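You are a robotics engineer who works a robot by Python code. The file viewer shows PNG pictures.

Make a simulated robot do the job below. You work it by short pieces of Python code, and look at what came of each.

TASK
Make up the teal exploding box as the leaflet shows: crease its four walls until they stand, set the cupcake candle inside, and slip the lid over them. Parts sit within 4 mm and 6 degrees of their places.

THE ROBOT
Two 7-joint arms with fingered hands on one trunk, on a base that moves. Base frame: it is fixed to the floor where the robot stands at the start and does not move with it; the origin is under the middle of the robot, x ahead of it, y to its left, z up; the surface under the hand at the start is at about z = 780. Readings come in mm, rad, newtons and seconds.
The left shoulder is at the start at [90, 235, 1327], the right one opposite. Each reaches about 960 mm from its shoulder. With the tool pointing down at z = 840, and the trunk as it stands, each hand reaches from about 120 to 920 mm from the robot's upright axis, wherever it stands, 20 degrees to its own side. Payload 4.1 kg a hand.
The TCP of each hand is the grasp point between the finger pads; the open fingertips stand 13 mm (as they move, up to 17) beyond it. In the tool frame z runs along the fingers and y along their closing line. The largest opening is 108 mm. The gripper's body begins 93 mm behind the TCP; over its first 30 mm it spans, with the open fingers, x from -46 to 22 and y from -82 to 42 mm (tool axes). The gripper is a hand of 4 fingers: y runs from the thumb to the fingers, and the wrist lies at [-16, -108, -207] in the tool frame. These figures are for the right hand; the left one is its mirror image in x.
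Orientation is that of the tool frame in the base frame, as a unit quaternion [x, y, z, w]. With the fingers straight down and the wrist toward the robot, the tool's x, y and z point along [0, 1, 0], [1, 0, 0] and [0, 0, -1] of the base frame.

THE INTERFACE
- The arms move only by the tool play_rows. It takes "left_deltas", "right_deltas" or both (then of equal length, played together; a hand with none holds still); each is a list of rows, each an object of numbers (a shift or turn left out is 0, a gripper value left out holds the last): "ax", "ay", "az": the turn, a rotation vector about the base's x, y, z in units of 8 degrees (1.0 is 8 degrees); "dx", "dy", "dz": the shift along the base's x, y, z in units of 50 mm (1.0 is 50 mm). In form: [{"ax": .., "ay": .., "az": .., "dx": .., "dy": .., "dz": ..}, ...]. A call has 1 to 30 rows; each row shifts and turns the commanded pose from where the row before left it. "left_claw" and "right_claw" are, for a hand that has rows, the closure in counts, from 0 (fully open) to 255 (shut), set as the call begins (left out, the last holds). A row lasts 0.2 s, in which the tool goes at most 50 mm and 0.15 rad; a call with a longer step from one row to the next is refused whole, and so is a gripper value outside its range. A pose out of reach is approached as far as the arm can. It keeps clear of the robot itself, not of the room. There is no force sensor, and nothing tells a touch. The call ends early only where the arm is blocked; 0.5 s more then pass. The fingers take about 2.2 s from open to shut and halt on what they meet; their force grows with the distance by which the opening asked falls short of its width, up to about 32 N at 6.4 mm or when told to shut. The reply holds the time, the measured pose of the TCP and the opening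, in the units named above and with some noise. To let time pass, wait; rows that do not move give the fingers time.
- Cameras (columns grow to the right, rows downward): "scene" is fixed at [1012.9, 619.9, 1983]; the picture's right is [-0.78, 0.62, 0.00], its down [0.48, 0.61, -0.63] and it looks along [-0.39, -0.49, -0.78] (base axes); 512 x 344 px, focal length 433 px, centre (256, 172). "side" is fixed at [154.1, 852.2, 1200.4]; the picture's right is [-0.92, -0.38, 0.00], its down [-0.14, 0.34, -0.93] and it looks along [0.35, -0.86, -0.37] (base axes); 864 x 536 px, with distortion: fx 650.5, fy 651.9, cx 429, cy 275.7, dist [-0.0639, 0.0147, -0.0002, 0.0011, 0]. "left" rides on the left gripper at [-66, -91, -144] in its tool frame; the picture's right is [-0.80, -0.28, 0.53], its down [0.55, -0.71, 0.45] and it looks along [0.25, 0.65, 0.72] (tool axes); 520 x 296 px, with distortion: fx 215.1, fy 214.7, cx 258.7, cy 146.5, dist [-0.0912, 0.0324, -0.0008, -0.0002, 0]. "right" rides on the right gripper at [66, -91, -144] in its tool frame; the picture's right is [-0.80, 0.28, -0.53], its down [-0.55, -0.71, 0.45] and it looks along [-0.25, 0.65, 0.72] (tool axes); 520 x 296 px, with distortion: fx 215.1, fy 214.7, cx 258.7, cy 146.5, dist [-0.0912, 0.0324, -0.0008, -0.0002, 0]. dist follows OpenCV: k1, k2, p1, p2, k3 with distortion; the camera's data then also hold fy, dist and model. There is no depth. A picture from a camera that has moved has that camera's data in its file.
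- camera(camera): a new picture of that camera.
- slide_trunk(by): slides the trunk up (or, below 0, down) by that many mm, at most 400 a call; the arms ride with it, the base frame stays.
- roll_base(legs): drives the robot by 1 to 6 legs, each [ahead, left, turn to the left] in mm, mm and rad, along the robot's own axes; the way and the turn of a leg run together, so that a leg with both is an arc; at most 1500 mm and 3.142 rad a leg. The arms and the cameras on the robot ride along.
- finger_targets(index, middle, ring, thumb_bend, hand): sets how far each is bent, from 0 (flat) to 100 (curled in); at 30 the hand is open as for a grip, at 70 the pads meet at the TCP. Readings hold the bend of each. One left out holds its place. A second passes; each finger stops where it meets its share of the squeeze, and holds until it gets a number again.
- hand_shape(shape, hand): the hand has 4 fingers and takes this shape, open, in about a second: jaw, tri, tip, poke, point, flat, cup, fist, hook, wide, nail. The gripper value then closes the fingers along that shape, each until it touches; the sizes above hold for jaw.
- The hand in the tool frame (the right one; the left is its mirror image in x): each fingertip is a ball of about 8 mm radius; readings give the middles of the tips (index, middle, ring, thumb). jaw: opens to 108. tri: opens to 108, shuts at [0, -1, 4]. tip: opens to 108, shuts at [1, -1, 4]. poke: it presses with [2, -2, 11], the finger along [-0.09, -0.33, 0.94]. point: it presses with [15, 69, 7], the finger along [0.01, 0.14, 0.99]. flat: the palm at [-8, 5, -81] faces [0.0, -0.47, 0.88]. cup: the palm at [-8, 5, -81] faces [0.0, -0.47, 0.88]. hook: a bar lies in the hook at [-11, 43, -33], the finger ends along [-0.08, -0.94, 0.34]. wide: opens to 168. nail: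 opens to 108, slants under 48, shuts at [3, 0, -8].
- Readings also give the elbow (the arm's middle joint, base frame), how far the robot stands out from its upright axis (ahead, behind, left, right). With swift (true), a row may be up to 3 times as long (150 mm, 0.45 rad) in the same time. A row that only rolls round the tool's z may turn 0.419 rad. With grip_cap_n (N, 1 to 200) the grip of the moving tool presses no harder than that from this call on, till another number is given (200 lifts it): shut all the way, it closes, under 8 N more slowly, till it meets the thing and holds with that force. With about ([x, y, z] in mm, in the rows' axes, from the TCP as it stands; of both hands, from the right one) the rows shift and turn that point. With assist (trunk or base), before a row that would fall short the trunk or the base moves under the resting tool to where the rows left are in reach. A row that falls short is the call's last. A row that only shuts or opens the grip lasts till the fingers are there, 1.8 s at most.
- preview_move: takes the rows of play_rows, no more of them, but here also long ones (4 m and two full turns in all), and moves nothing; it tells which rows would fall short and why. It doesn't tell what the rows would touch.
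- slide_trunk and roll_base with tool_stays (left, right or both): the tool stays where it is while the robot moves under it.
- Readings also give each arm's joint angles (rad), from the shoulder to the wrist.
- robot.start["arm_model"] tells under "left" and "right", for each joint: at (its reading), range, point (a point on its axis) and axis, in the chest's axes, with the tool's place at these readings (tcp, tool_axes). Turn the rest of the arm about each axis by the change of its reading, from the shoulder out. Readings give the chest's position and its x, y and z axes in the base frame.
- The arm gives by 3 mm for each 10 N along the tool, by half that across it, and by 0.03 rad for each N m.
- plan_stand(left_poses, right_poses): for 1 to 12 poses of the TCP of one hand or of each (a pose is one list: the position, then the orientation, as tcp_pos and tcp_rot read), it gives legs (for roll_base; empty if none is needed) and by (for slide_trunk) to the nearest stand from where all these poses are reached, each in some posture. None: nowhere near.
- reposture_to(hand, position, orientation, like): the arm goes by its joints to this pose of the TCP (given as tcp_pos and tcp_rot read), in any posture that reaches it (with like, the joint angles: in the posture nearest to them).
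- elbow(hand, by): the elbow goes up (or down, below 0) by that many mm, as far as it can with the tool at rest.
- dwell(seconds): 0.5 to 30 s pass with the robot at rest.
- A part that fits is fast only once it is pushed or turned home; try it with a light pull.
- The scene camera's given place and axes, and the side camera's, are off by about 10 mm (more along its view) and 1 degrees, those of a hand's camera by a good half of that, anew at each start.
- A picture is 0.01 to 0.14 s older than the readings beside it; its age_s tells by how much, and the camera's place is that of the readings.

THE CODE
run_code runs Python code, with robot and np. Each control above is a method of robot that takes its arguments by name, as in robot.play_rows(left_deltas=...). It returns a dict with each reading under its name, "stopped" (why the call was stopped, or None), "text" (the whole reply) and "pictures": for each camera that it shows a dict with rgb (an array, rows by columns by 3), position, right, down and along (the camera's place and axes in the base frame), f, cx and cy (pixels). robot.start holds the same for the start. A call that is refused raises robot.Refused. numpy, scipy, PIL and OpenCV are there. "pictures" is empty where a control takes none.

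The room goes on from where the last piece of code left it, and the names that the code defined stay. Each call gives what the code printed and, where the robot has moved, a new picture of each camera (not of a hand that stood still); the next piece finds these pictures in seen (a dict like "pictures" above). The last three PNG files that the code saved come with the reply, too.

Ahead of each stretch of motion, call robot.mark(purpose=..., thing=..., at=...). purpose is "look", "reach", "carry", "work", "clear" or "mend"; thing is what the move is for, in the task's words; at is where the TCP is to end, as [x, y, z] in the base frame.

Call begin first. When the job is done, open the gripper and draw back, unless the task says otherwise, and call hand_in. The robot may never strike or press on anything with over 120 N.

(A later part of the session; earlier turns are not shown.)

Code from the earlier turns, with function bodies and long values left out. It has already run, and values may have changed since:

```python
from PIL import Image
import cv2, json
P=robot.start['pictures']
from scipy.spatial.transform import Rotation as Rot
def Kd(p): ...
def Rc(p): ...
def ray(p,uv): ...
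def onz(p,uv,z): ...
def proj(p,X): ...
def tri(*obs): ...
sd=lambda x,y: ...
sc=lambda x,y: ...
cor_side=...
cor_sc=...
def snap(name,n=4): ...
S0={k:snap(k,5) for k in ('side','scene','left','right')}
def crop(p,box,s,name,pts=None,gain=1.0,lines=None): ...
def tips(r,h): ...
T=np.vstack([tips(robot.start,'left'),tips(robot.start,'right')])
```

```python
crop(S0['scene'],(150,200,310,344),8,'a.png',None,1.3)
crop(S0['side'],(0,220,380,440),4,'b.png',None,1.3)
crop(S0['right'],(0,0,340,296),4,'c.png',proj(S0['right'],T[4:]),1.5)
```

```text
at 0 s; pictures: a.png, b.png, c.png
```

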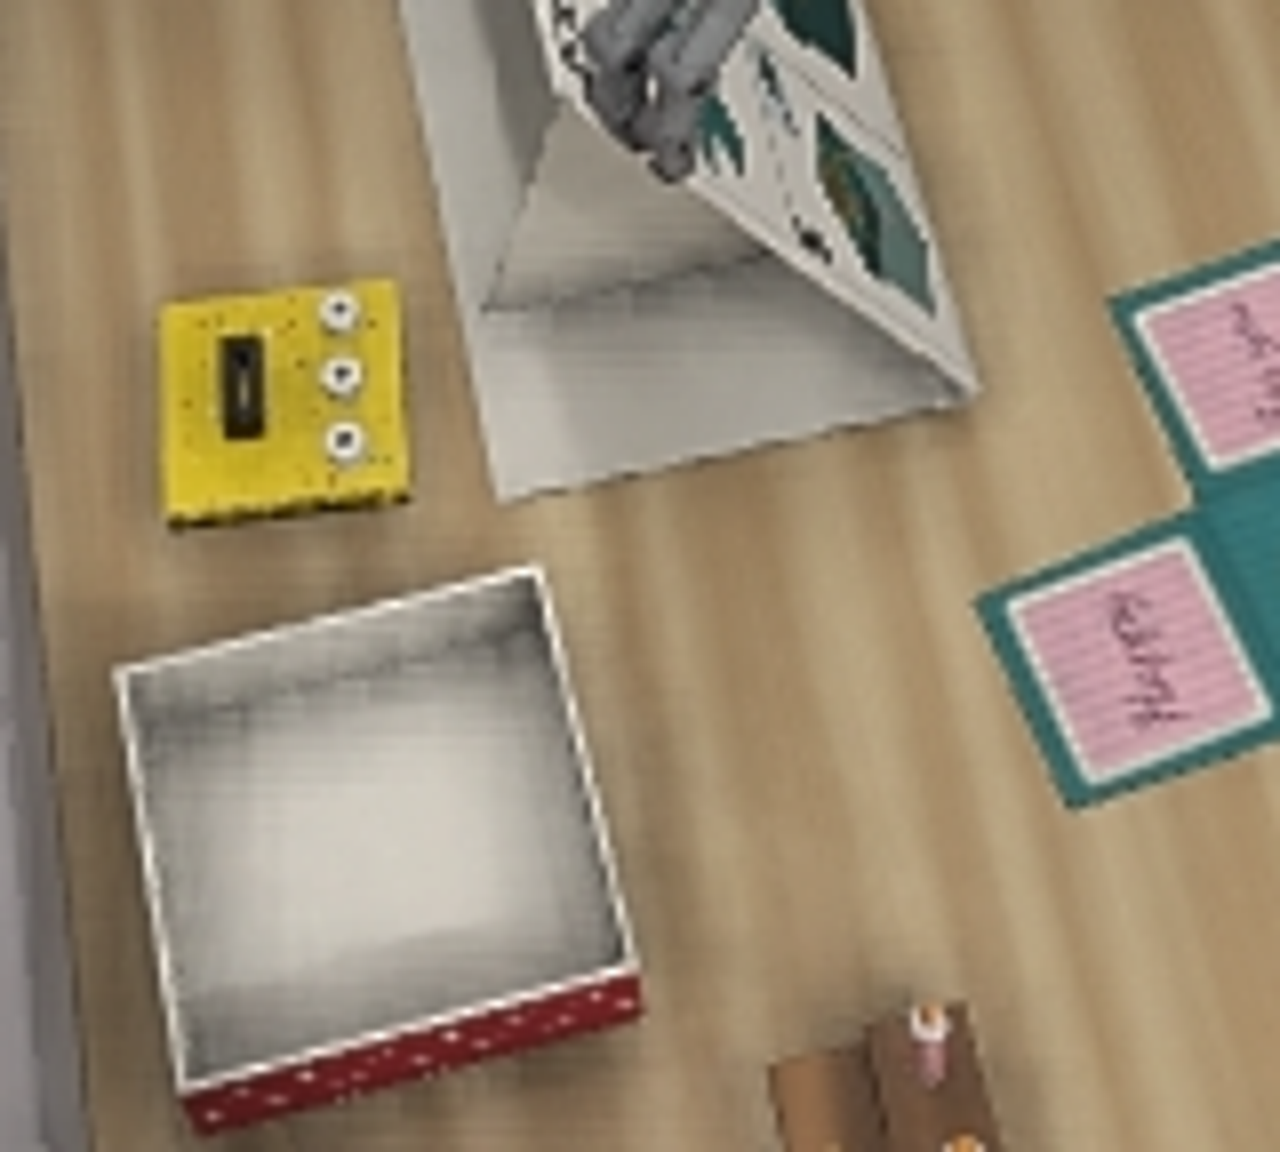

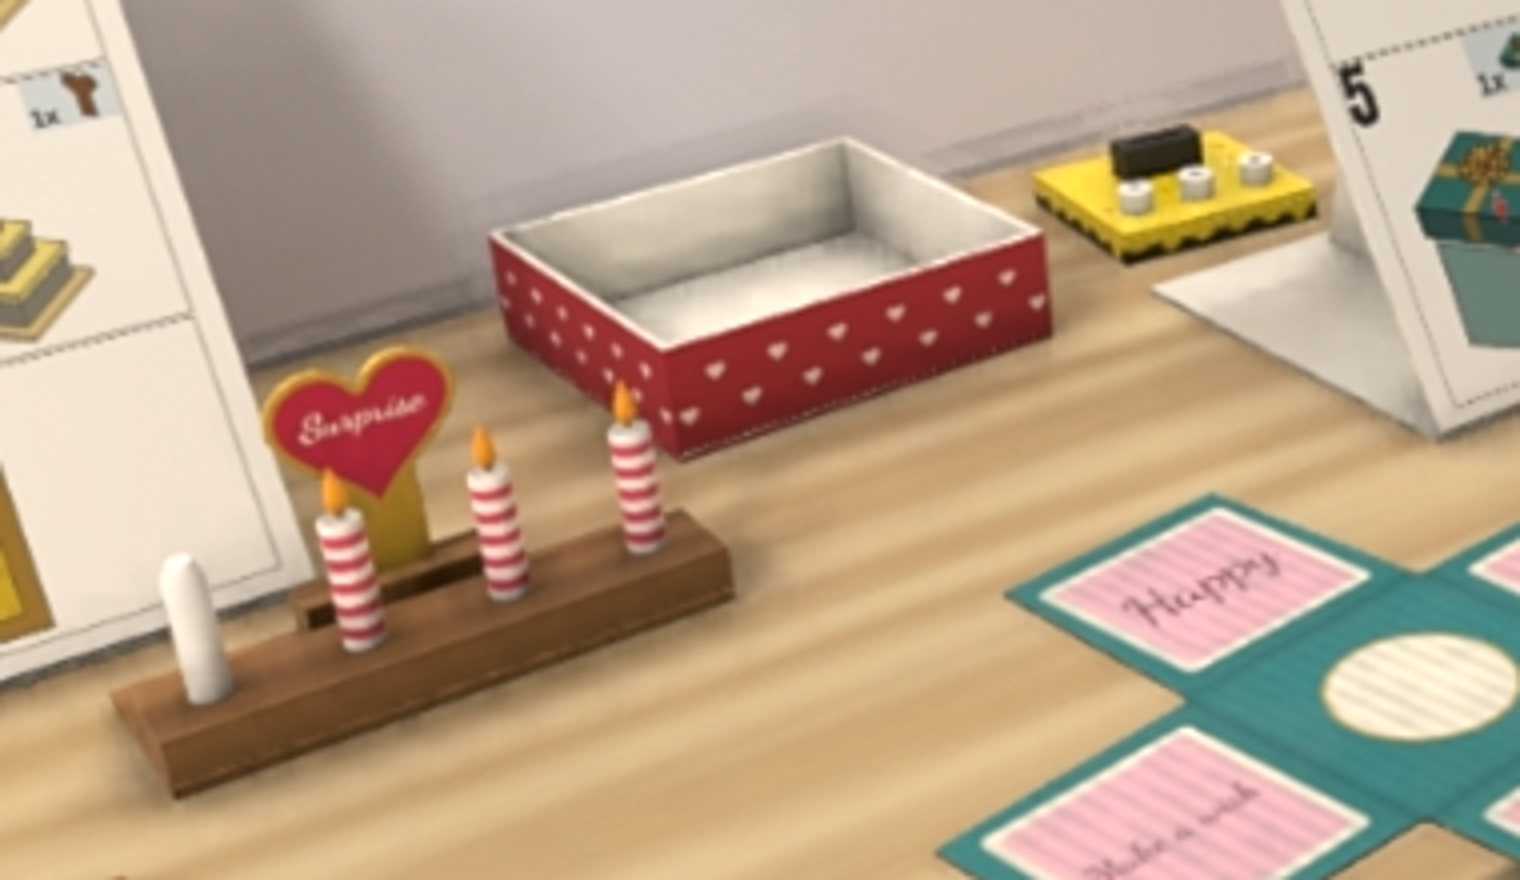

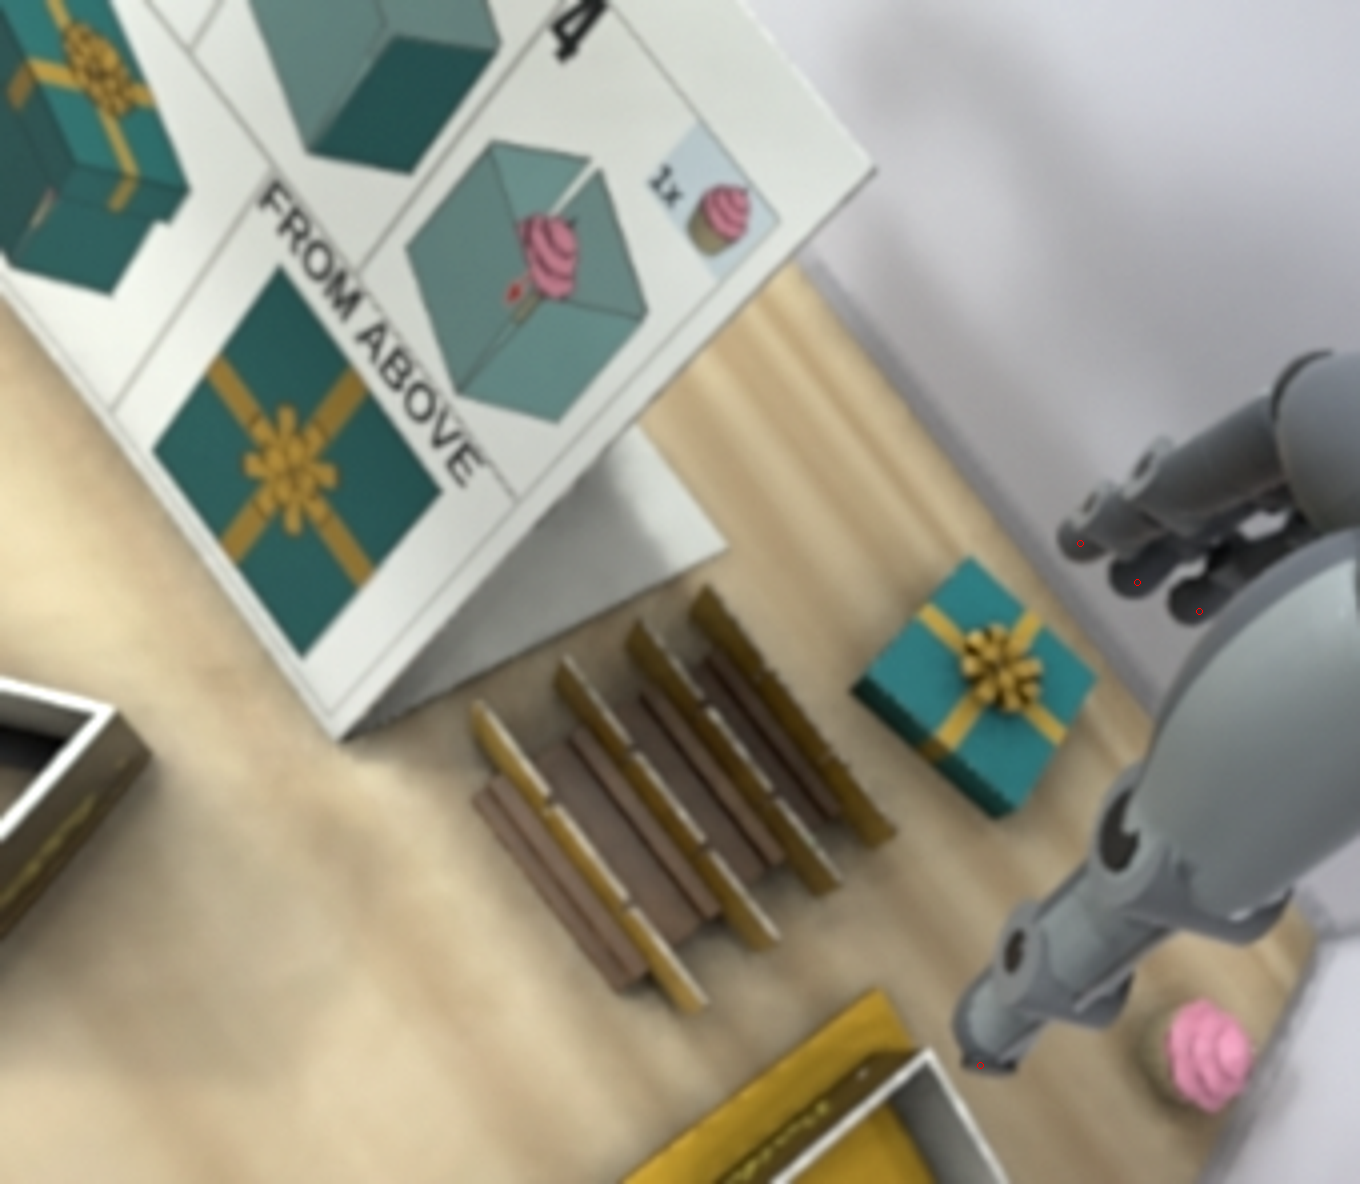

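```python
from scipy.optimize import least_squares
def px(o,s): return lambda x,y:(o[0]+x/s-.5,o[1]+y/s-.5)
OBS=[]  # (camname, pic, pointname or xyz, uv, sigma)
def ob(cam,pic,pt,uv,s=0.5): OBS.append((cam,pic,pt,np.array(uv,float),s))
f=px((220,0),4)
for i,q in [(0,(200,407)),(2,(122,409)),(1,(160,418)),(3,(484,424)),(4,(1226,441)),(7,(1479,448))]: ob('side',S0['side'],T[i],f(*q),0.8)
f=px((170,30),6)
for i,q in [(7,(311,243)),(4,(146,337)),(3,(597,965)),(2,(384,1143))]: ob('scene',S0['scene'],T[i],f(*q),0.7)
f=px((0,0),3)
for i,q in [(0,(760,422)),(1,(716,452)),(2,(669,472)),(3,(850,850))]: ob('left',S0['left'],T[i],f(*q),1.0 if i<3 else 2.5)
for n,q in [('rb_bl',(780,424)),('rb_br',(945,376)),('rb_fl',(773,588)),('lf_tl',(924,429)),('lf_bl',(1097,866)),('c1',(956,812))]: ob('left',S0['left'],n,f(*q),0.7)
f=px((0,0),4)
for i,q in [(4,(1082,538)),(5,(1133,574)),(6,(1193,599)),(7,(990,1028))]: ob('right',S0['right'],T[i],f(*q),1.0 if i<7 else 2.5)
for n,q in [('lf_tr',(877,170)),('lf_br',(338,740)),('lf_foot_r',(729,546)),('gold',(880,987)),('bb_top',(929,1050))]: ob('right',S0['right'],n,f(*q),0.7)
f=px((190,120),6)
for n,q in [('l0',(316,114)),('l1',(507,294)),('l2',(381,484)),('l3',(160,293))]: ob('right',S0['right'],n,f(*q),0.7)
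f=px((140,70),10)
for n,q in [('l1',(103,598)),('l2',(372,513)),('l3',(465,695)),('l0',(190,778)),('lf_tr',(560,366)),('gold',(655,485)),('bb_top',(686,325))]: ob('scene',S0['scene'],n,f(*q),0.7)
ob('scene',S0['scene'],'lf_foot_r',sc(292,410),0.7)
f=px((150,200),8)
for n,q in [('rb_bl',(183,1092)),('rb_br',(114,668)),('rb_fr',(541,564)),('rb_fl',(638,968)),('lf_bl',(978,392)),('lf_foot_l',(499,504)),('y0',(340,311)),('y1',(342,375)),('y2',(345,440)),('lf_tl',(558,90))]: ob('scene',S0['scene'],n,f(*q),0.5)
f=px((0,220),4)
for n,q in [('rb_bl',(489,234)),('rb_br',(847,137)),('rb_fr',(1044,232)),('rb_fl',(668,349)),('lf_bl',(1437,438)),('lf_foot_l',(1151,290)),('y0',(1256,158)),('y1',(1197,172)),('y2',(1135,187))]: ob('side',S0['side'],n,f(*q),0.5)
f=px((280,95),4)
for n,q in [('lf_tl',(40,152)),('lf_tr',(809,50)),('lf_br',(1032,658))]: ob('side',S0['side'],n,f(*q),0.6)
for i,(a,b) in enumerate(zip(cor_side,cor_sc)):
    ob('side',S0['side'],'c%d'%i,sd(*a),0.4); ob('scene',S0['scene'],'c%d'%i,sc(*b),0.4)
CAL={k:np.zeros(6) for k in ('side','scene','left','right')}
def cor(cam,p,c=None):
    c=CAL[cam] if c is None else c
    R=Rc(p); U,_,Vt=np.linalg.svd(R); R=U@Vt
    q=dict(p); q['position']=np.array(p['position'])+R.T@c[:3]
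    R2=Rot.from_rotvec(c[3:]).as_matrix()@R
    q['right'],q['down'],q['along']=R2; return q
ONTAB={'c%d'%i:1.0 for i in (0,1,2,3,4,5,8,9,10,11)}; ONTAB.update(lf_foot_l=1.5,lf_foot_r=1.5)
PTS={}; ZT=780.
def BA(verbose=True):
    global ZT
    names=sorted({o[2] for o in OBS if isinstance(o[2],str)})
    for n in names:
        if n not in PTS:
            oo=[(cor(o[0],o[1]),o[3]) for o in OBS if isinstance(o[2],str) and o[2]==n]
            PTS[n]=tri(*oo)[0] if len(oo)>1 else onz(*oo[0],781)
    cams=list(CAL)
    x0=np.r_[np.concatenate([CAL[c] for c in cams]),ZT,np.concatenate([PTS[n] for n in names])]
    groups={}
    for j,o in enumerate(OBS): groups.setdefault((o[0],id(o[1])),[]).append(j)
    def res(x,det=False):
        C={c:x[6*i:6*i+6] for i,c in enumerate(cams)}; zt=x[24]; X={n:x[25+3*i:28+3*i] for i,n in enumerate(names)}
        E=np.zeros((len(OBS),2))
        for (c,_),js in groups.items():
            q=cor(c,OBS[js[0]][1],C[c])
            E[js]=proj(q,[X[OBS[j][2]] if isinstance(OBS[j][2],str) else OBS[j][2] for j in js])-np.array([OBS[j][3] for j in js])
        if det: return E
        r=[(E/np.array([[o[4]] for o in OBS])).ravel()]
        for c in cams:
            k=1 if c in('side','scene') else .55
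            r.append(C[c]/(k*np.array([7,7,12,.012,.012,.012])))
        r.append([(X[n][2]-zt-h)/0.5 for n,h in ONTAB.items() if n in X]); r.append([(zt-780)/5])
        return np.concatenate(r)
    s=least_squares(res,x0,loss='soft_l1',x_scale='jac')
    for i,c in enumerate(cams): CAL[c]=s.x[6*i:6*i+6]
    ZT=s.x[24]
    for i,n in enumerate(names): PTS[n]=s.x[25+3*i:28+3*i]
    E=res(s.x,True)
    if verbose:
        for c in cams: print(c,CAL[c][:3],np.degrees(CAL[c][3:]).round(2).tolist())
        print('ZT',ZT,'rms',np.sqrt((E**2).mean()))
        for o,e in zip(OBS,E):
            if np.linalg.norm(e)>2.2*o[4]: print('  out',o[0],o[2],e)
BA()
for n,v in PTS.items(): print(n,v)
```

```text
side [-3.1  0.6 -4.9] [0.18, 0.05, 0.11]
scene [-1.2  5.5 -9.4] [-0.38, 0.49, 0.85]
left [-1.6 -3.2  8.3] [0.04, 0.03, 0.02]
right [ -1.    1.2 -12.8] [0.29, -0.07, 0.01]
ZT 782.025601716339 rms 0.3942172029575529
  out scene c11 [-0.5  1.3]
bb_top [ 385.3 -512.9  849.8]
c0 [645.6 273.3 783.1]
c1 [622.7 186.7 783. ]
c10 [576.2 396.2 783.1]
c11 [555.9 304.5 783.3]
c2 [528.7 207.6 782.8]
c3 [498.9 118.5 783.3]
c4 [413.1 141.7 782.9]
c5 [433.6 233.6 782.7]
c6 [343.6 266.4 784.4]
c7 [367.5 351.9 784.3]
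c8 [460.4 330.  783.2]
c9 [491.2 419.7 782.9]
gold [ 413.7 -506.6  785.8]
l0 [ 645.  -452.1  808.9]
l1 [ 624.7 -556.6  806.5]
l2 [ 519.7 -530.1  810.2]
l3 [ 540.8 -430.8  805.8]
lf_bl [568.5 121.2 784.5]
lf_br [ 400.9 -260.4  785.2]
lf_foot_l [742.6  45.5 783.4]
lf_foot_r [ 575.7 -336.5  783.6]
lf_tl [ 705.1   59.2 1046. ]
lf_tr [ 538.4 -324.8 1045.4]
rb_bl [955.5 182.4 825.7]
rb_br [898.6  37.8 825.4]
rb_fl [811.3 238.5 825.6]
rb_fr [754.1  95.6 825.6]
y0 [751.  -51.4 806.3]
y1 [765.5 -26.8 806.2]
y2 [780.1  -1.5 806.2]
at 0 s; pictures: none, as the robot has not moved
```

```python
def rz(a): return Rot.from_euler('z',a,degrees=True).as_matrix()
def crossm(x):
    cx,cy,yaw,a,L,w=x
    m=np.array([(a+L,w),(a+L,-w),(a,-a),(w,-a-L),(-w,-a-L),(-a,-a),(-a-L,-w),(-a-L,w),(-a,a),(-w,a+L),(w,a+L),(a,a)])
    return m@rz(yaw)[:2,:2].T+[cx,cy]
C12=np.array([PTS['c%d'%i][:2] for i in range(12)])
s=least_squares(lambda x:(crossm(x)-C12).ravel(),[494,269,-16,49,95,46]); print(s.x, np.abs(s.fun).max())
XC=s.x
sdC=cor('side',S0['side']); scC=cor('scene',S0['scene'])
print([onz(scC,sc(*q),ZT) for q in [(600,72),(760,460),(880,750),(1030,1130)]])
print([onz(sdC,sd(*q),ZT) for q in [(380,798),(790,578),(1125,408),(1345,290)]])
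print([onz(scC,sc(*q),ZT) for q in [(72,152),(110,600),(165,1130)]])
f=px((0,220),4)
print('candle rack',[onz(sdC,f(*q),ZT) for q in [(735,598),(176,798)]], 'black small box',[onz(sdC,px((500,160),6)(*q),ZT) for q in [(291,777),(606,797)]])
print('others',[onz(sdC,q,ZT) for q in [(33,470),(48,463),(82,535)]])
# top view
def ortho(p,c,half,z,s=3,yaw=0):
    n=int(2*half*s); g=(np.arange(n)+.5)/s-half
    A,B=np.meshgrid(-g,-g,indexing='ij')
    X=np.stack([A.ravel(),B.ravel(),np.zeros(n*n)],1)@rz(yaw).T+[c[0],c[1],z]
    uv=proj(p,X).reshape(n,n,2).astype(np.float32)
    return cv2.remap(p['rgb'],uv[...,0],uv[...,1],cv2.INTER_CUBIC)
Image.fromarray(ortho(sdC,XC[:2],170,ZT+1,3,XC[2])).save('a.png')
crop(S0['side'],(340,370,490,470),8,'b.png',None,1.3)
help(robot.preview_move)
```

```text
[494.8 269.2 -15.7  49.8  94.8  44.4] 1.0800101235391253
[array([  43.5, -550.9,  782. ]), array([270.7, -34.1, 782. ]), array([392.5, 243.7, 782. ]), array([517.6, 517.1, 782. ])]
[array([472.3, 433.5, 782. ]), array([430.8, 336.8, 782. ]), array([388.3, 246.2, 782. ]), array([356.9, 174.8, 782. ])]
[array([ 567.1, -781.2,  782. ]), array([ 807.3, -250.9,  782. ]), array([986.3, 160.5, 782. ])]
candle rack [array([725.6, 308.3, 782. ]), array([794.2, 462.3, 782. ])] black small box [array([ 352.3, -134.9,  782. ]), array([ 269.1, -154.4,  782. ])]
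others [array([724.3, 530.2, 782. ]), array([719.9, 515.9, 782. ]), array([604. , 574.3, 782. ])]
Help on function call in module __main__:

call(**given)
at 0 s; pictures: a.png, b.png
```

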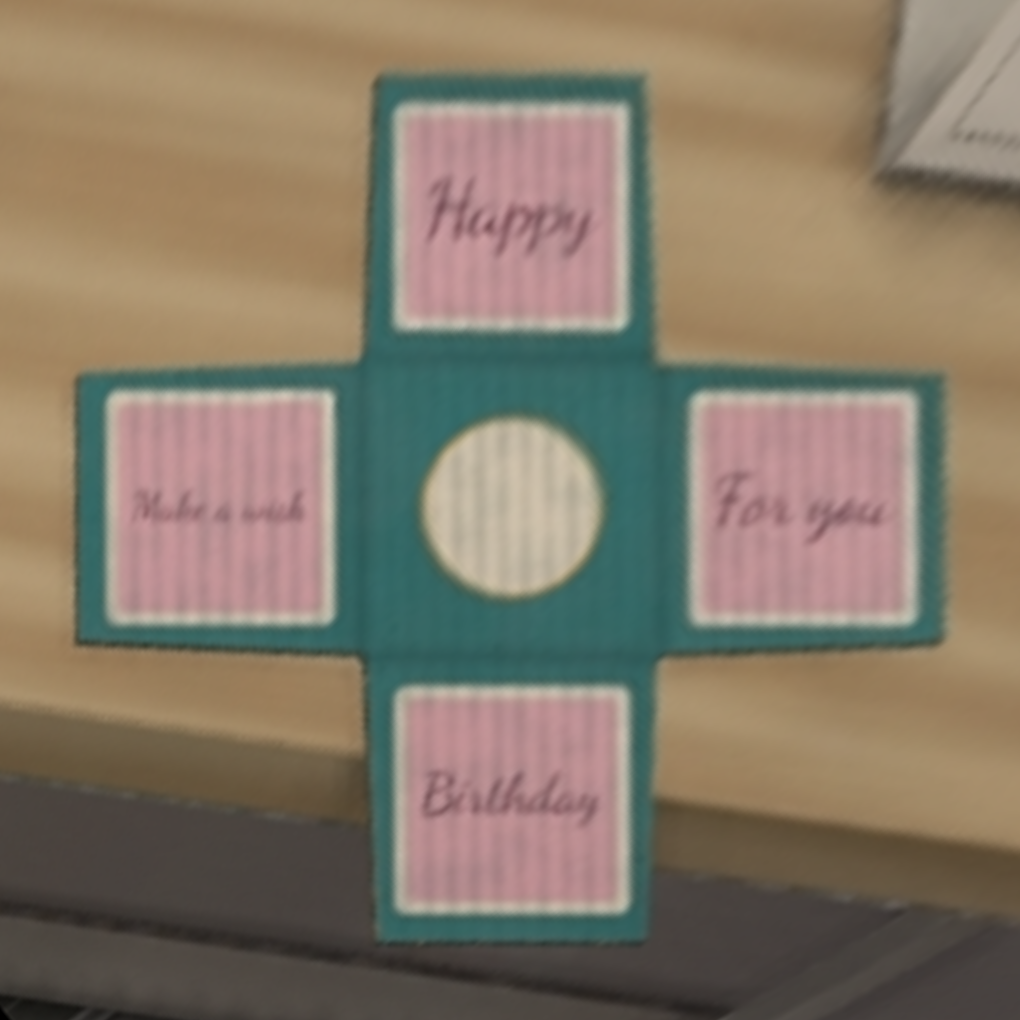

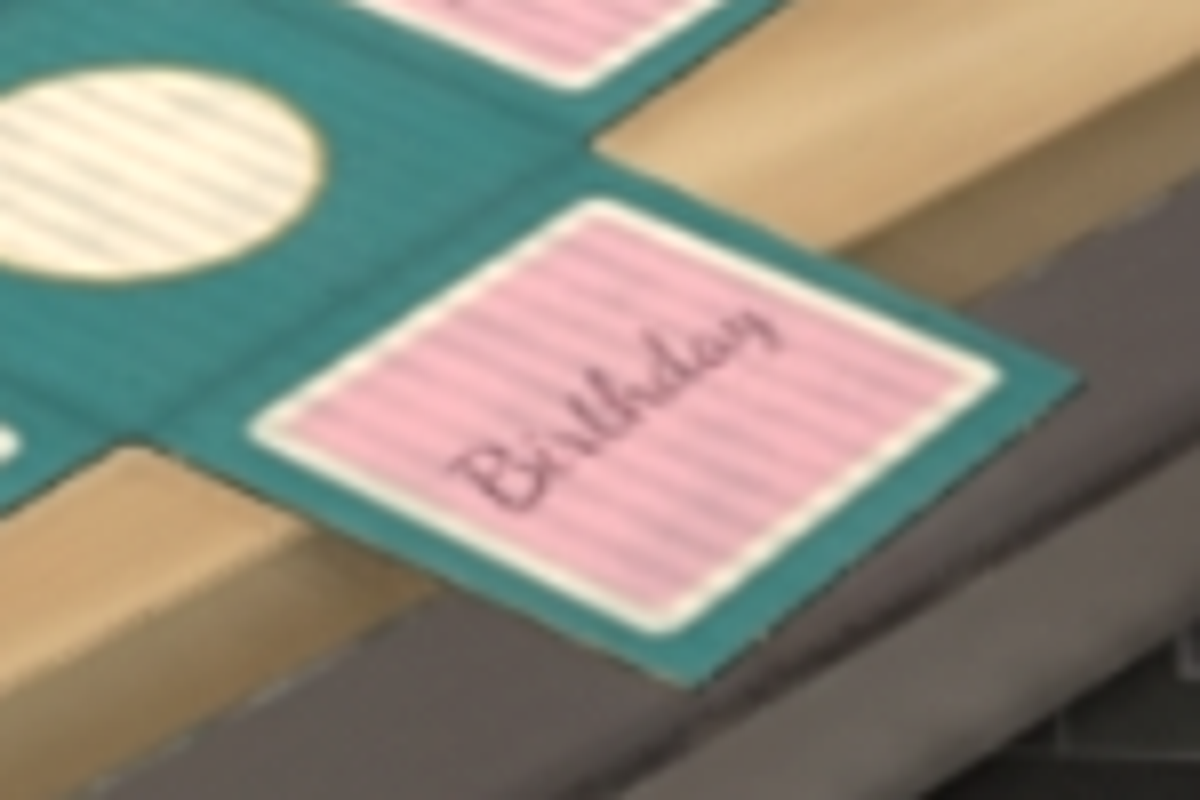

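```python
AM=robot.start['arm_model']
def fk(h,q,chest):
    m=AM[h]; R=np.eye(3); t=np.zeros(3); pts=[]
    for i in range(7):
        p=np.array(m['point'][i]); a=np.array(m['axis'][i]); a=a/np.linalg.norm(a)
        pts.append(R@p+t)
        Ri=Rot.from_rotvec(a*(q[i]-m['at'][i])).as_matrix()
        t=t+R@(p-Ri@p); R=R@Ri
    cp,cR=chest
    return cp+cR@(R@np.array(m['tcp'])+t), cR@R@np.array(m['tool_axes']).T, [cp+cR@p for p in pts]
CH=(np.array(robot.start['chest position']),np.array(robot.start['chest axes']).T)
def ik(h,p,R,q0,chest=None,wq=2.):
    chest=chest or CH
    rg=np.array(AM[h]['range']); mid=rg.mean(1); hw=(rg[:,1]-rg[:,0])/2
    def f(q):
        a,B,_=fk(h,q,chest)
        return np.r_[a-p,200*Rot.from_matrix(B@R.T).as_rotvec(),wq*(q-q0),2*((q-mid)/hw)**5]
    s=least_squares(f,np.clip(q0,rg[:,0]+1e-3,rg[:,1]-1e-3),bounds=(rg[:,0],rg[:,1]))
    return s.x,np.linalg.norm(s.fun[:6])
TY=-24.3; U=rz(TY)[:,0]; V=rz(TY)[:,1]; UE=252.3
def wallpose(c,yaw,phi,r=75,xo=-8,a=49.8,z0=None):
    # yaw: heading of the wall's inward direction; phi: fold angle
    z0=ZT+.5 if z0 is None else z0
    n=rz(yaw)[:,0]; l=rz(yaw)[:,1]; up=np.array([0,0,1.]); ph=np.radians(phi)
    d=-n*np.cos(ph)+up*np.sin(ph)
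    z=-d; x=l; y=np.cross(z,x)
    H=np.array([c[0],c[1],z0])-a*n
    return H+r*d+xo*l, np.stack([x,y,z],1)
q=np.array(robot.start['left_joint angles'])
print(fk('left',q,CH)[0])
np.set_printoptions(precision=2)
for dz in (0,-100,-200):
  ch=(CH[0]+[0,0,dz],CH[1]); q=np.array(robot.start['left_joint angles']); print('trunk',dz)
  for yaw,phi in [(-15.7,90),(-15.7,60),(-15.7,30),(-15.7,15),(-15.7,0),(-15.7,45),(-15.7,90),(-15.7,130),(-15.7,90),(-50,90),(-90,90),(-125,90),(-160,90),(-180,90),(-196,90)]:
    p,R=wallpose(XC[:2],yaw,phi); q,e=ik('left',p,R,q,ch); pts=fk('left',q,ch)[2]
    print(yaw,phi,q,round(e,1),pts[3].round(),pts[5].round())
```

```text
[ 644.2  109.  1102.2]
trunk 0
-15.7 90 [ 0.38  1.25 -1.29  2.24  0.   -0.86  1.36] 0.1 [ 178.  586. 1188.] [ 345.  320. 1065.]
-15.7 60 [ 0.12  1.26 -1.3   1.99 -1.22 -0.8   2.25] 0.1 [ 110.  594. 1173.] [223. 354. 973.]
-15.7 30 [ 0.1   1.05 -1.43  1.54 -1.81 -1.34  2.72] 0.1 [ 108.  556. 1101.] [162. 371. 830.]
-15.7 15 [ 0.1   0.88 -1.42  1.22 -1.94 -1.63  2.87] 0.1 [ 110.  512. 1048.] [160. 372. 751.]
-15.7 0 [ 0.19  0.66 -1.6   0.82 -1.82 -2.01  3.  ] 5.4 [ 144.  447. 1000.] [175. 365. 680.]
-15.7 45 [ 0.36  1.19 -1.75  1.8  -1.48 -1.25  2.56] 0.0 [ 167.  578. 1160.] [183. 365. 905.]
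-15.7 90 [ 0.96  1.29 -2.02  2.19 -0.26 -0.8   1.91] 0.1 [ 272.  570. 1277.] [ 345.  320. 1064.]
-15.7 130 [ 1.18  1.   -1.79  1.9   1.25 -0.98  0.97] 0.1 [ 377.  485. 1272.] [ 544.  264. 1068.]
-15.7 90 [ 0.5   1.28 -1.44  2.23 -0.05 -0.84  1.48] 0.1 [ 198.  587. 1209.] [ 345.  320. 1065.]
-50 90 [ 0.84  1.4  -1.78  2.04  0.02 -0.19  1.1 ] 0.1 [ 232.  590. 1285.] [ 399.  395. 1065.]
-90 90 [ 1.14  1.26 -2.03  1.62 -0.36  0.54  1.08] 0.0 [ 305.  553. 1305.] [ 503.  427. 1065.]
-125 90 [ 1.2   1.06 -2.    1.3  -0.55  1.02  0.82] 0.0 [ 364.  501. 1284.] [ 592.  394. 1065.]
-160 90 [ 1.26  0.85 -1.99  1.09 -0.78  1.33  0.5 ] 0.0 [ 412.  436. 1270.] [ 646.  316. 1065.]
-180 90 [ 1.29  0.76 -1.97  1.06 -0.95  1.43  0.33] 0.0 [ 430.  404. 1266.] [ 653.  261. 1065.]
-196 90 [ 1.31  0.7  -1.96  1.09 -1.1   1.48  0.2 ] 0.0 [ 440.  383. 1268.] [ 644.  218. 1065.]
trunk -100
-15.7 90 [ 0.56  1.43 -1.3   2.47  0.19 -0.95  1.37] 0.1 [ 189.  603. 1167.] [ 345.  320. 1065.]
-15.7 60 [ 0.12  1.45 -1.25  2.28 -1.04 -0.83  2.1 ] 0.1 [ 106.  615. 1143.] [223. 354. 973.]
-15.7 30 [ 0.07  1.26 -1.36  1.89 -1.75 -1.27  2.59] 0.1 [  96.  593. 1068.] [162. 371. 830.]
-15.7 15 [ 0.07  1.1  -1.36  1.63 -1.92 -1.53  2.71] 0.0 [  99.  565. 1014.] [160. 372. 751.]
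-15.7 0 [ 0.06  0.91 -1.29  1.33 -2.07 -1.77  2.85] 0.1 [101. 523. 958.] [178. 367. 674.]
-15.7 45 [ 0.16  1.39 -1.41  2.1  -1.47 -1.06  2.42] 0.0 [ 111.  609. 1119.] [183. 365. 905.]
-15.7 90 [ 0.92  1.48 -1.76  2.45  0.05 -0.86  1.6 ] 0.1 [ 224.  595. 1219.] [ 345.  320. 1064.]
-15.7 130 [ 1.2   1.13 -1.58  2.06  1.36 -1.19  0.94] 0.1 [ 354.  514. 1209.] [ 544.  264. 1068.]
-15.7 90 [ 0.65  1.45 -1.42  2.47  0.15 -0.92  1.43] 0.1 [ 199.  602. 1182.] [ 345.  320. 1065.]
-50 90 [ 1.04  1.58 -1.79  2.31  0.55 -0.3   0.69] 0.1 [ 206.  600. 1257.] [ 399.  395. 1064.]
-90 90 [ 0.88  1.43 -1.21  2.04  1.99 -0.81 -1.06] 0.1 [ 239.  589. 1214.] [ 503.  427. 1065.]
-125 90 [ 0.98  1.21 -1.17  1.76  2.09 -1.3  -1.59] 0.0 [ 308.  548. 1182.] [ 592.  394. 1065.]
-160 90 [ 1.13  1.02 -1.29  1.62  2.04 -1.61 -2.01] 0.0 [ 373.  490. 1178.] [ 646.  316. 1065.]
-180 90 [ 1.25  0.94 -1.44  1.62  1.99 -1.68 -2.25] 0.0 [ 402.  457. 1193.] [ 653.  261. 1065.]
-196 90 [ 1.34  0.88 -1.57  1.66  1.95 -1.68 -2.42] 0.0 [ 420.  432. 1211.] [ 644.  218. 1065.]
trunk -200
-15.7 90 [ 0.23  0.43  0.    2.51  0.64 -2.01  0.31] 30.2 [191. 395. 784.] [ 384.  333. 1060.]
-15.7 60 [ 0.33 -0.32  1.04  2.51  0.9  -2.01 -0.75] 74.4 [198. 138. 766.] [279. 431. 925.]
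-15.7 30 [-0.75  0.59  0.11  2.51  2.22 -0.06 -1.62] 0.6 [-172.  432.  880.] [162. 372. 829.]
-15.7 15 [-0.69  0.1   0.34  2.27  2.41 -0.69 -1.9 ] 0.0 [-161.  267.  805.] [160. 372. 751.]
-15.7 0 [-0.55 -0.1   0.49  2.    2.55 -1.11 -2.05] 0.0 [-105.  202.  773.] [178. 367. 674.]
-15.7 45 [-0.66  0.64 -0.19  2.51 -0.18 -0.29  0.61] 0.5 [-141.  445.  864.] [184. 366. 905.]
-15.7 90 [ 1.84  1.56 -2.57  2.51  0.08 -0.64  1.79] 15.3 [ 225.  571. 1258.] [ 357.  333. 1056.]
-15.7 130 [ 1.76  1.17 -2.02  2.15  1.67 -1.    0.91] 0.1 [ 357.  482. 1258.] [ 544.  264. 1068.]
-15.7 90 [ 1.84  1.56 -2.57  2.51  0.09 -0.64  1.79] 15.3 [ 225.  571. 1258.] [ 357.  333. 1056.]
-50 90 [ 1.89  1.67 -2.47  2.45  0.88 -0.27  0.54] 0.2 [ 188.  583. 1258.] [ 399.  395. 1064.]
-90 90 [ 1.51  1.56 -1.73  2.1   2.29 -0.79 -1.15] 0.1 [ 240.  575. 1226.] [ 503.  427. 1065.]
-125 90 [ 1.44  1.33 -1.56  1.82  2.37 -1.25 -1.65] 0.0 [ 313.  541. 1197.] [ 592.  394. 1065.]
-160 90 [ 1.47  1.12 -1.55  1.69  2.29 -1.58 -2.04] 0.0 [ 375.  488. 1183.] [ 646.  316. 1065.]
-180 90 [ 1.52  1.02 -1.6   1.69  2.21 -1.68 -2.26] 0.0 [ 400.  456. 1188.] [ 653.  261. 1065.]
-196 90 [ 1.59  0.96 -1.67  1.73  2.15 -1.7  -2.43] 0.0 [ 414.  433. 1200.] [ 644.  218. 1065.]
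at 0 s; pictures: none, as the robot has not moved
```

```python
from scipy.interpolate import CubicSpline, PchipInterpolator
from scipy.spatial.transform import RotationSpline, Slerp
LAST=robot.start
def meas(h,r=None):
    r=r or LAST
    return np.array(r[h+'_tcp_pos'],float),Rot.from_quat(r[h+'_tcp_rot']).as_matrix()
CMD={h:meas(h) for h in ('left','right')}
def ang(A,B): return np.linalg.norm(Rot.from_matrix(A@B.T).as_rotvec())
def dense(keys,smooth=True,n=40):
    ps=np.array([k[0] for k in keys],float); Rs=Rot.from_matrix([k[1] for k in keys])
    d=[max(np.linalg.norm(ps[i+1]-ps[i])/50,ang(keys[i+1][1],keys[i][1])/.15,1e-3) for i in range(len(keys)-1)]
    t=np.r_[0,np.cumsum(d)]; tt=np.linspace(0,t[-1],n*len(keys))
    if smooth and len(keys)>2:
        P_=PchipInterpolator(t,ps)(tt); R_=RotationSpline(t,Rs)(tt)
    else:
        P_=np.stack([np.interp(tt,t,ps[:,i]) for i in range(3)],1); R_=Slerp(t,Rs)(tt)
    return list(zip(P_,R_.as_matrix()))
def resample(path,v=40,w=.12,n=None,ease=True):
    ps=np.array([k[0] for k in path]); Rs=Rot.from_matrix([k[1] for k in path])
    d=np.maximum(np.linalg.norm(np.diff(ps,axis=0),axis=1)/v,(Rs[1:]*Rs[:-1].inv()).magnitude()/w)+1e-7
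    t=np.r_[0,np.cumsum(d)]
    if n is None: n=max(1,int(np.ceil(t[-1]+(1.3 if ease else 0))))
    sp=np.ones(n)
    if ease and n>=4: sp[0]=.55; sp[-1]=.4; sp[-2]=.8
    tt=np.clip(np.cumsum(sp)/sp.sum()*t[-1],0,t[-1])
    P_=np.stack([np.interp(tt,t,ps[:,i]) for i in range(3)],1)
    return list(zip(P_,Slerp(t,Rs)(tt).as_matrix()))
def torows(start,poses):
    rows=[]; p,R=start
    for q,S in poses:
        d=(q-p)/50; a=np.degrees(Rot.from_matrix(S@R.T).as_rotvec())/8
        rows.append(dict(dx=float(d[0]),dy=float(d[1]),dz=float(d[2]),ax=float(a[0]),ay=float(a[1]),az=float(a[2]))); p,R=q,S
    return rows
def plan(h,keys,v=40,w=.12,n=None,smooth=True,ease=True):
    return resample(dense([CMD[h]]+list(keys),smooth),v,w,n,ease)
def status(r):
    s='t=%.1f stopped=%s'%(r['clock'],r['stopped'])
    for h in ('left','right'):
        p,R=meas(h,r); s+='\n %s %s err %s rot err %s open %s q %s elbow %s'%(h,p,p-CMD[h][0],np.degrees(Rot.from_matrix(R@CMD[h][1].T).as_rotvec()),r[h+'_opening'],r[h+'_joint angles'],r[h+'_elbow'])
    print(s,'\n chest',r['chest position'])
def play(left=None,right=None,quiet=False,**kw):
    global LAST
    D={h:p for h,p in (('left',left),('right',right)) if p is not None}
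    n=max(len(p) for p in D.values())
    for h in D: D[h]=list(D[h])+[D[h][-1]]*(n-len(D[h]))
    k=int(np.ceil(n/30)); m=int(np.ceil(n/k))
    for i in range(0,n,m):
        a={h+'_deltas':torows(CMD[h],D[h][i:i+m]) for h in D}
        r=robot.play_rows(**a,**(kw if i==0 else {k_:v_ for k_,v_ in kw.items() if not k_.endswith('claw')})); LAST=r
        for h in D: CMD[h]=D[h][i:i+m][-1]
        if r['stopped']: print(r['text']); break
    if not quiet: status(r)
    return r
def prev(left=None,right=None,step=1):
    a={h+'_deltas':torows(CMD[h],p[step-1::step]+([p[-1]] if len(p)%step else [])) for h,p in (('left',left),('right',right)) if p is not None}
    r=robot.preview_move(**a); print(r['text']); return r
c0=XC[:2].copy(); y0=XC[2]
k1=(np.array([470,270,1085.]),wallpose(c0,y0,85)[1])
k2=(np.array([350,315,930.]),wallpose(c0,y0,45)[1])
pre=wallpose(c0,y0,0,r=125)
app=plan('left',[k1,k2,pre]); print(len(app))
prev(app)
g=wallpose(c0,y0,0,r=80)
prev([k1,k2,wallpose(c0,y0,15,r=135),pre,g]+[wallpose(c0,y0,f,r=80) for f in range(15,121,15)]+[wallpose(c0,y0-t,90,r=80) for t in range(0,181,30)]);
```

```text
20
left hand would fall short: row 6, 7, 8, 9, 10, 11, 12, 13, 14, 15, 16, 17, 18, 19, 20 (row 6: joint 4, 6 at its end (1 is at the shoulder); short by 20.0 mm and 0.035 rad; another posture of the arm reaches the last pose; with assist the robot looks for a place from which the rows are in reach)
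left fingertips at the last pose, as now bent (base frame): [[325.0, 300.0, 845.0], [330.0, 318.0, 846.0], [331.0, 336.0, 846.0], [328.0, 315.0, 723.0]]
left hand would fall short: row 1, 2, 5 (row 1: joint 3, 4 at its end (1 is at the shoulder); short by 36.0 mm and 0.035 rad; another posture of the arm reaches the last pose; with assist the robot looks for a place from which the rows are in reach)
left fingertips at the last pose, as now bent (base frame): [[488.0, 289.0, 860.0], [482.0, 271.0, 861.0], [477.0, 254.0, 865.0], [601.0, 241.0, 862.0]]
at 0 s; pictures: scene, side
```

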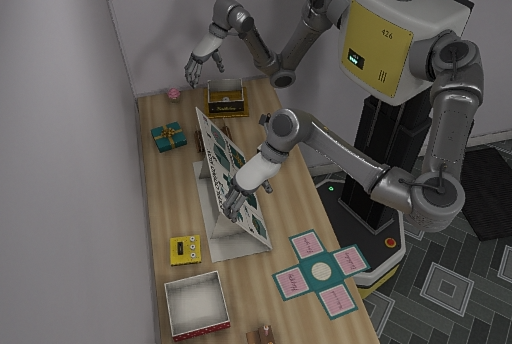

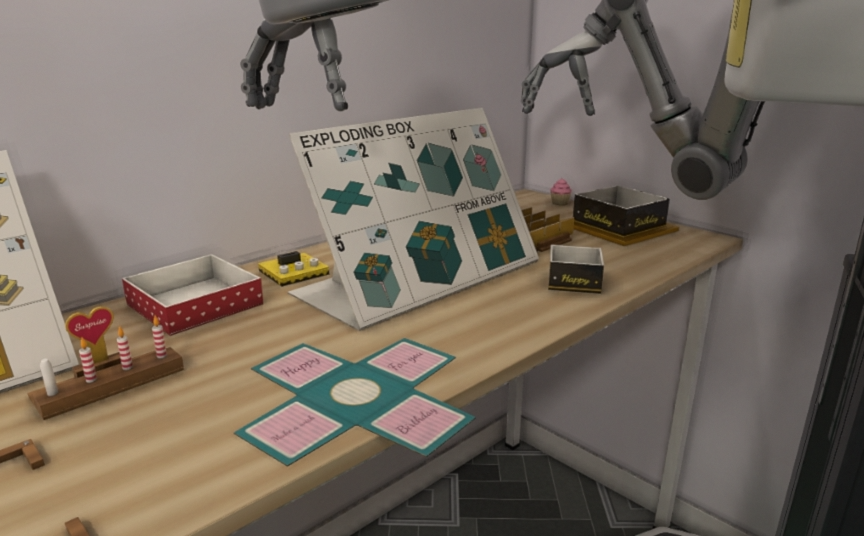

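```python
k1=(np.array([520,250,990.]),wallpose(c0,y0,85)[1])
k2=(np.array([385,305,875.]),wallpose(c0,y0,48)[1])
app=plan('left',[k1,k2,pre]); print(len(app))
prev(app)
for f0 in (0,8):
    g=(wallpose(c0,y0,0,r=80)[0],wallpose(c0,y0,f0,r=80)[1])
    pre=(wallpose(c0,y0,0,r=120)[0]+[0,0,5],wallpose(c0,y0,f0+8,r=80)[1])
    prev([k1,k2,pre,g]+[wallpose(c0,y0,f,r=80) for f in range(15,121,15)]+[wallpose(c0,y0-t,90,r=80) for t in range(0,181,30)]);
def pl(p,R): return list(map(float,np.r_[p,Rot.from_matrix(R).as_quat()]))
print(robot.plan_stand(left_poses=[pl(*wallpose(c0,y0,f,r=80)) for f in (0,30,60,90,120)])['text'])
```

```text
20
every row is in reach
left fingertips at the last pose, as now bent (base frame): [[325.0, 300.0, 846.0], [330.0, 318.0, 846.0], [331.0, 336.0, 846.0], [328.0, 316.0, 723.0]]
every row is in reach
left fingertips at the last pose, as now bent (base frame): [[488.0, 289.0, 860.0], [482.0, 271.0, 860.0], [477.0, 254.0, 864.0], [601.0, 241.0, 862.0]]
every row is in reach
left fingertips at the last pose, as now bent (base frame): [[488.0, 289.0, 860.0], [482.0, 271.0, 860.0], [477.0, 254.0, 864.0], [601.0, 241.0, 862.0]]
legs: []
by: -100.0
at 0 s; pictures: scene, side
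```

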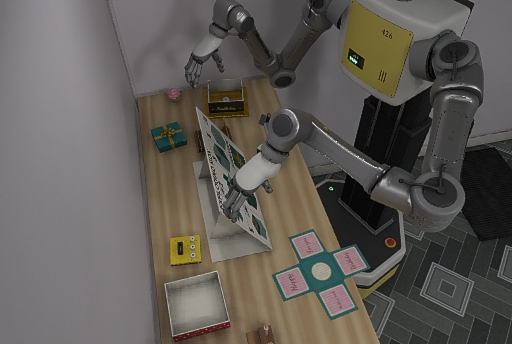

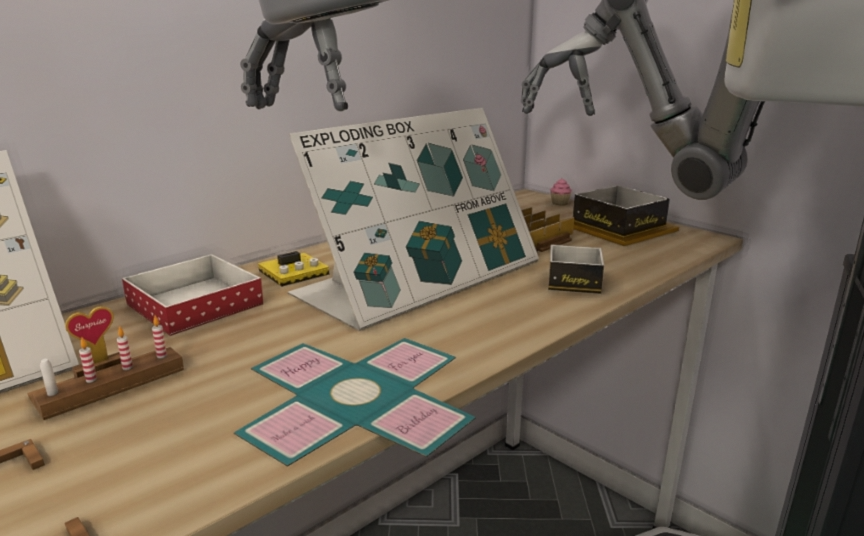

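```python
k2=(np.array([375,300,880.]),wallpose(c0,y0,48)[1])
robot.mark(purpose='reach',thing='front wall of the exploding box',at=list(map(float,wallpose(c0,y0,0,r=80)[0])))
r=play(left=plan('left',[k1,k2]),left_claw=140)
S1={k:snap(k,4) for k in ('side','scene','left')}; R1=LAST
T1=tips(R1,'left'); print(R1['left_fingertips'])
crop(S1['left'],(0,0,520,296),3,'a.png',np.vstack([proj(cor('left',S1['left']),T1),proj(cor('left',S1['left']),[PTS['c%d'%i] for i in range(12)])]),1.3)
u=proj(cor('side',S1['side']),T1).mean(0).astype(int)
crop(S1['side'],(u[0]-70,u[1]-110,u[0]+130,u[1]+50),6,'b.png',proj(cor('side',S1['side']),T1),1.3)
u=proj(cor('scene',S1['scene']),T1).mean(0).astype(int)
crop(S1['scene'],(u[0]-50,u[1]-50,u[0]+60,u[1]+40),10,'c.png',proj(cor('scene',S1['scene']),T1),1.3)
```

```text
t=3.7 stopped=None
 left [376.3 300.7 881.3] err [1.3 0.7 1.3] rot err [ 0.02  0.08 -0.01] open 48.1 q [-0.494, 1.038, -0.497, 1.974, -1.862, -0.469, 2.573] elbow [-53.2, 554.2, 1130.1]
 right [ 417.9 -434.2 1037.7] err [-0.2  0.8  1.7] rot err [-0.08  0.08  0.  ] open 107.5 q [0.075, 0.349, 0.461, 2.51, 0.571, -2.011, 0.045] elbow [126.1, -382.6, 962.6] 
 chest [0.3, -0.8, 1315.3]
[[-7.8, 30.9, 4.7], [9.9, 30.7, 3.7], [27.1, 33.4, -0.2], [2.8, -32.5, 2.5]]
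at 4 s; pictures: scene, left, side, a.png, b.png, c.png
```

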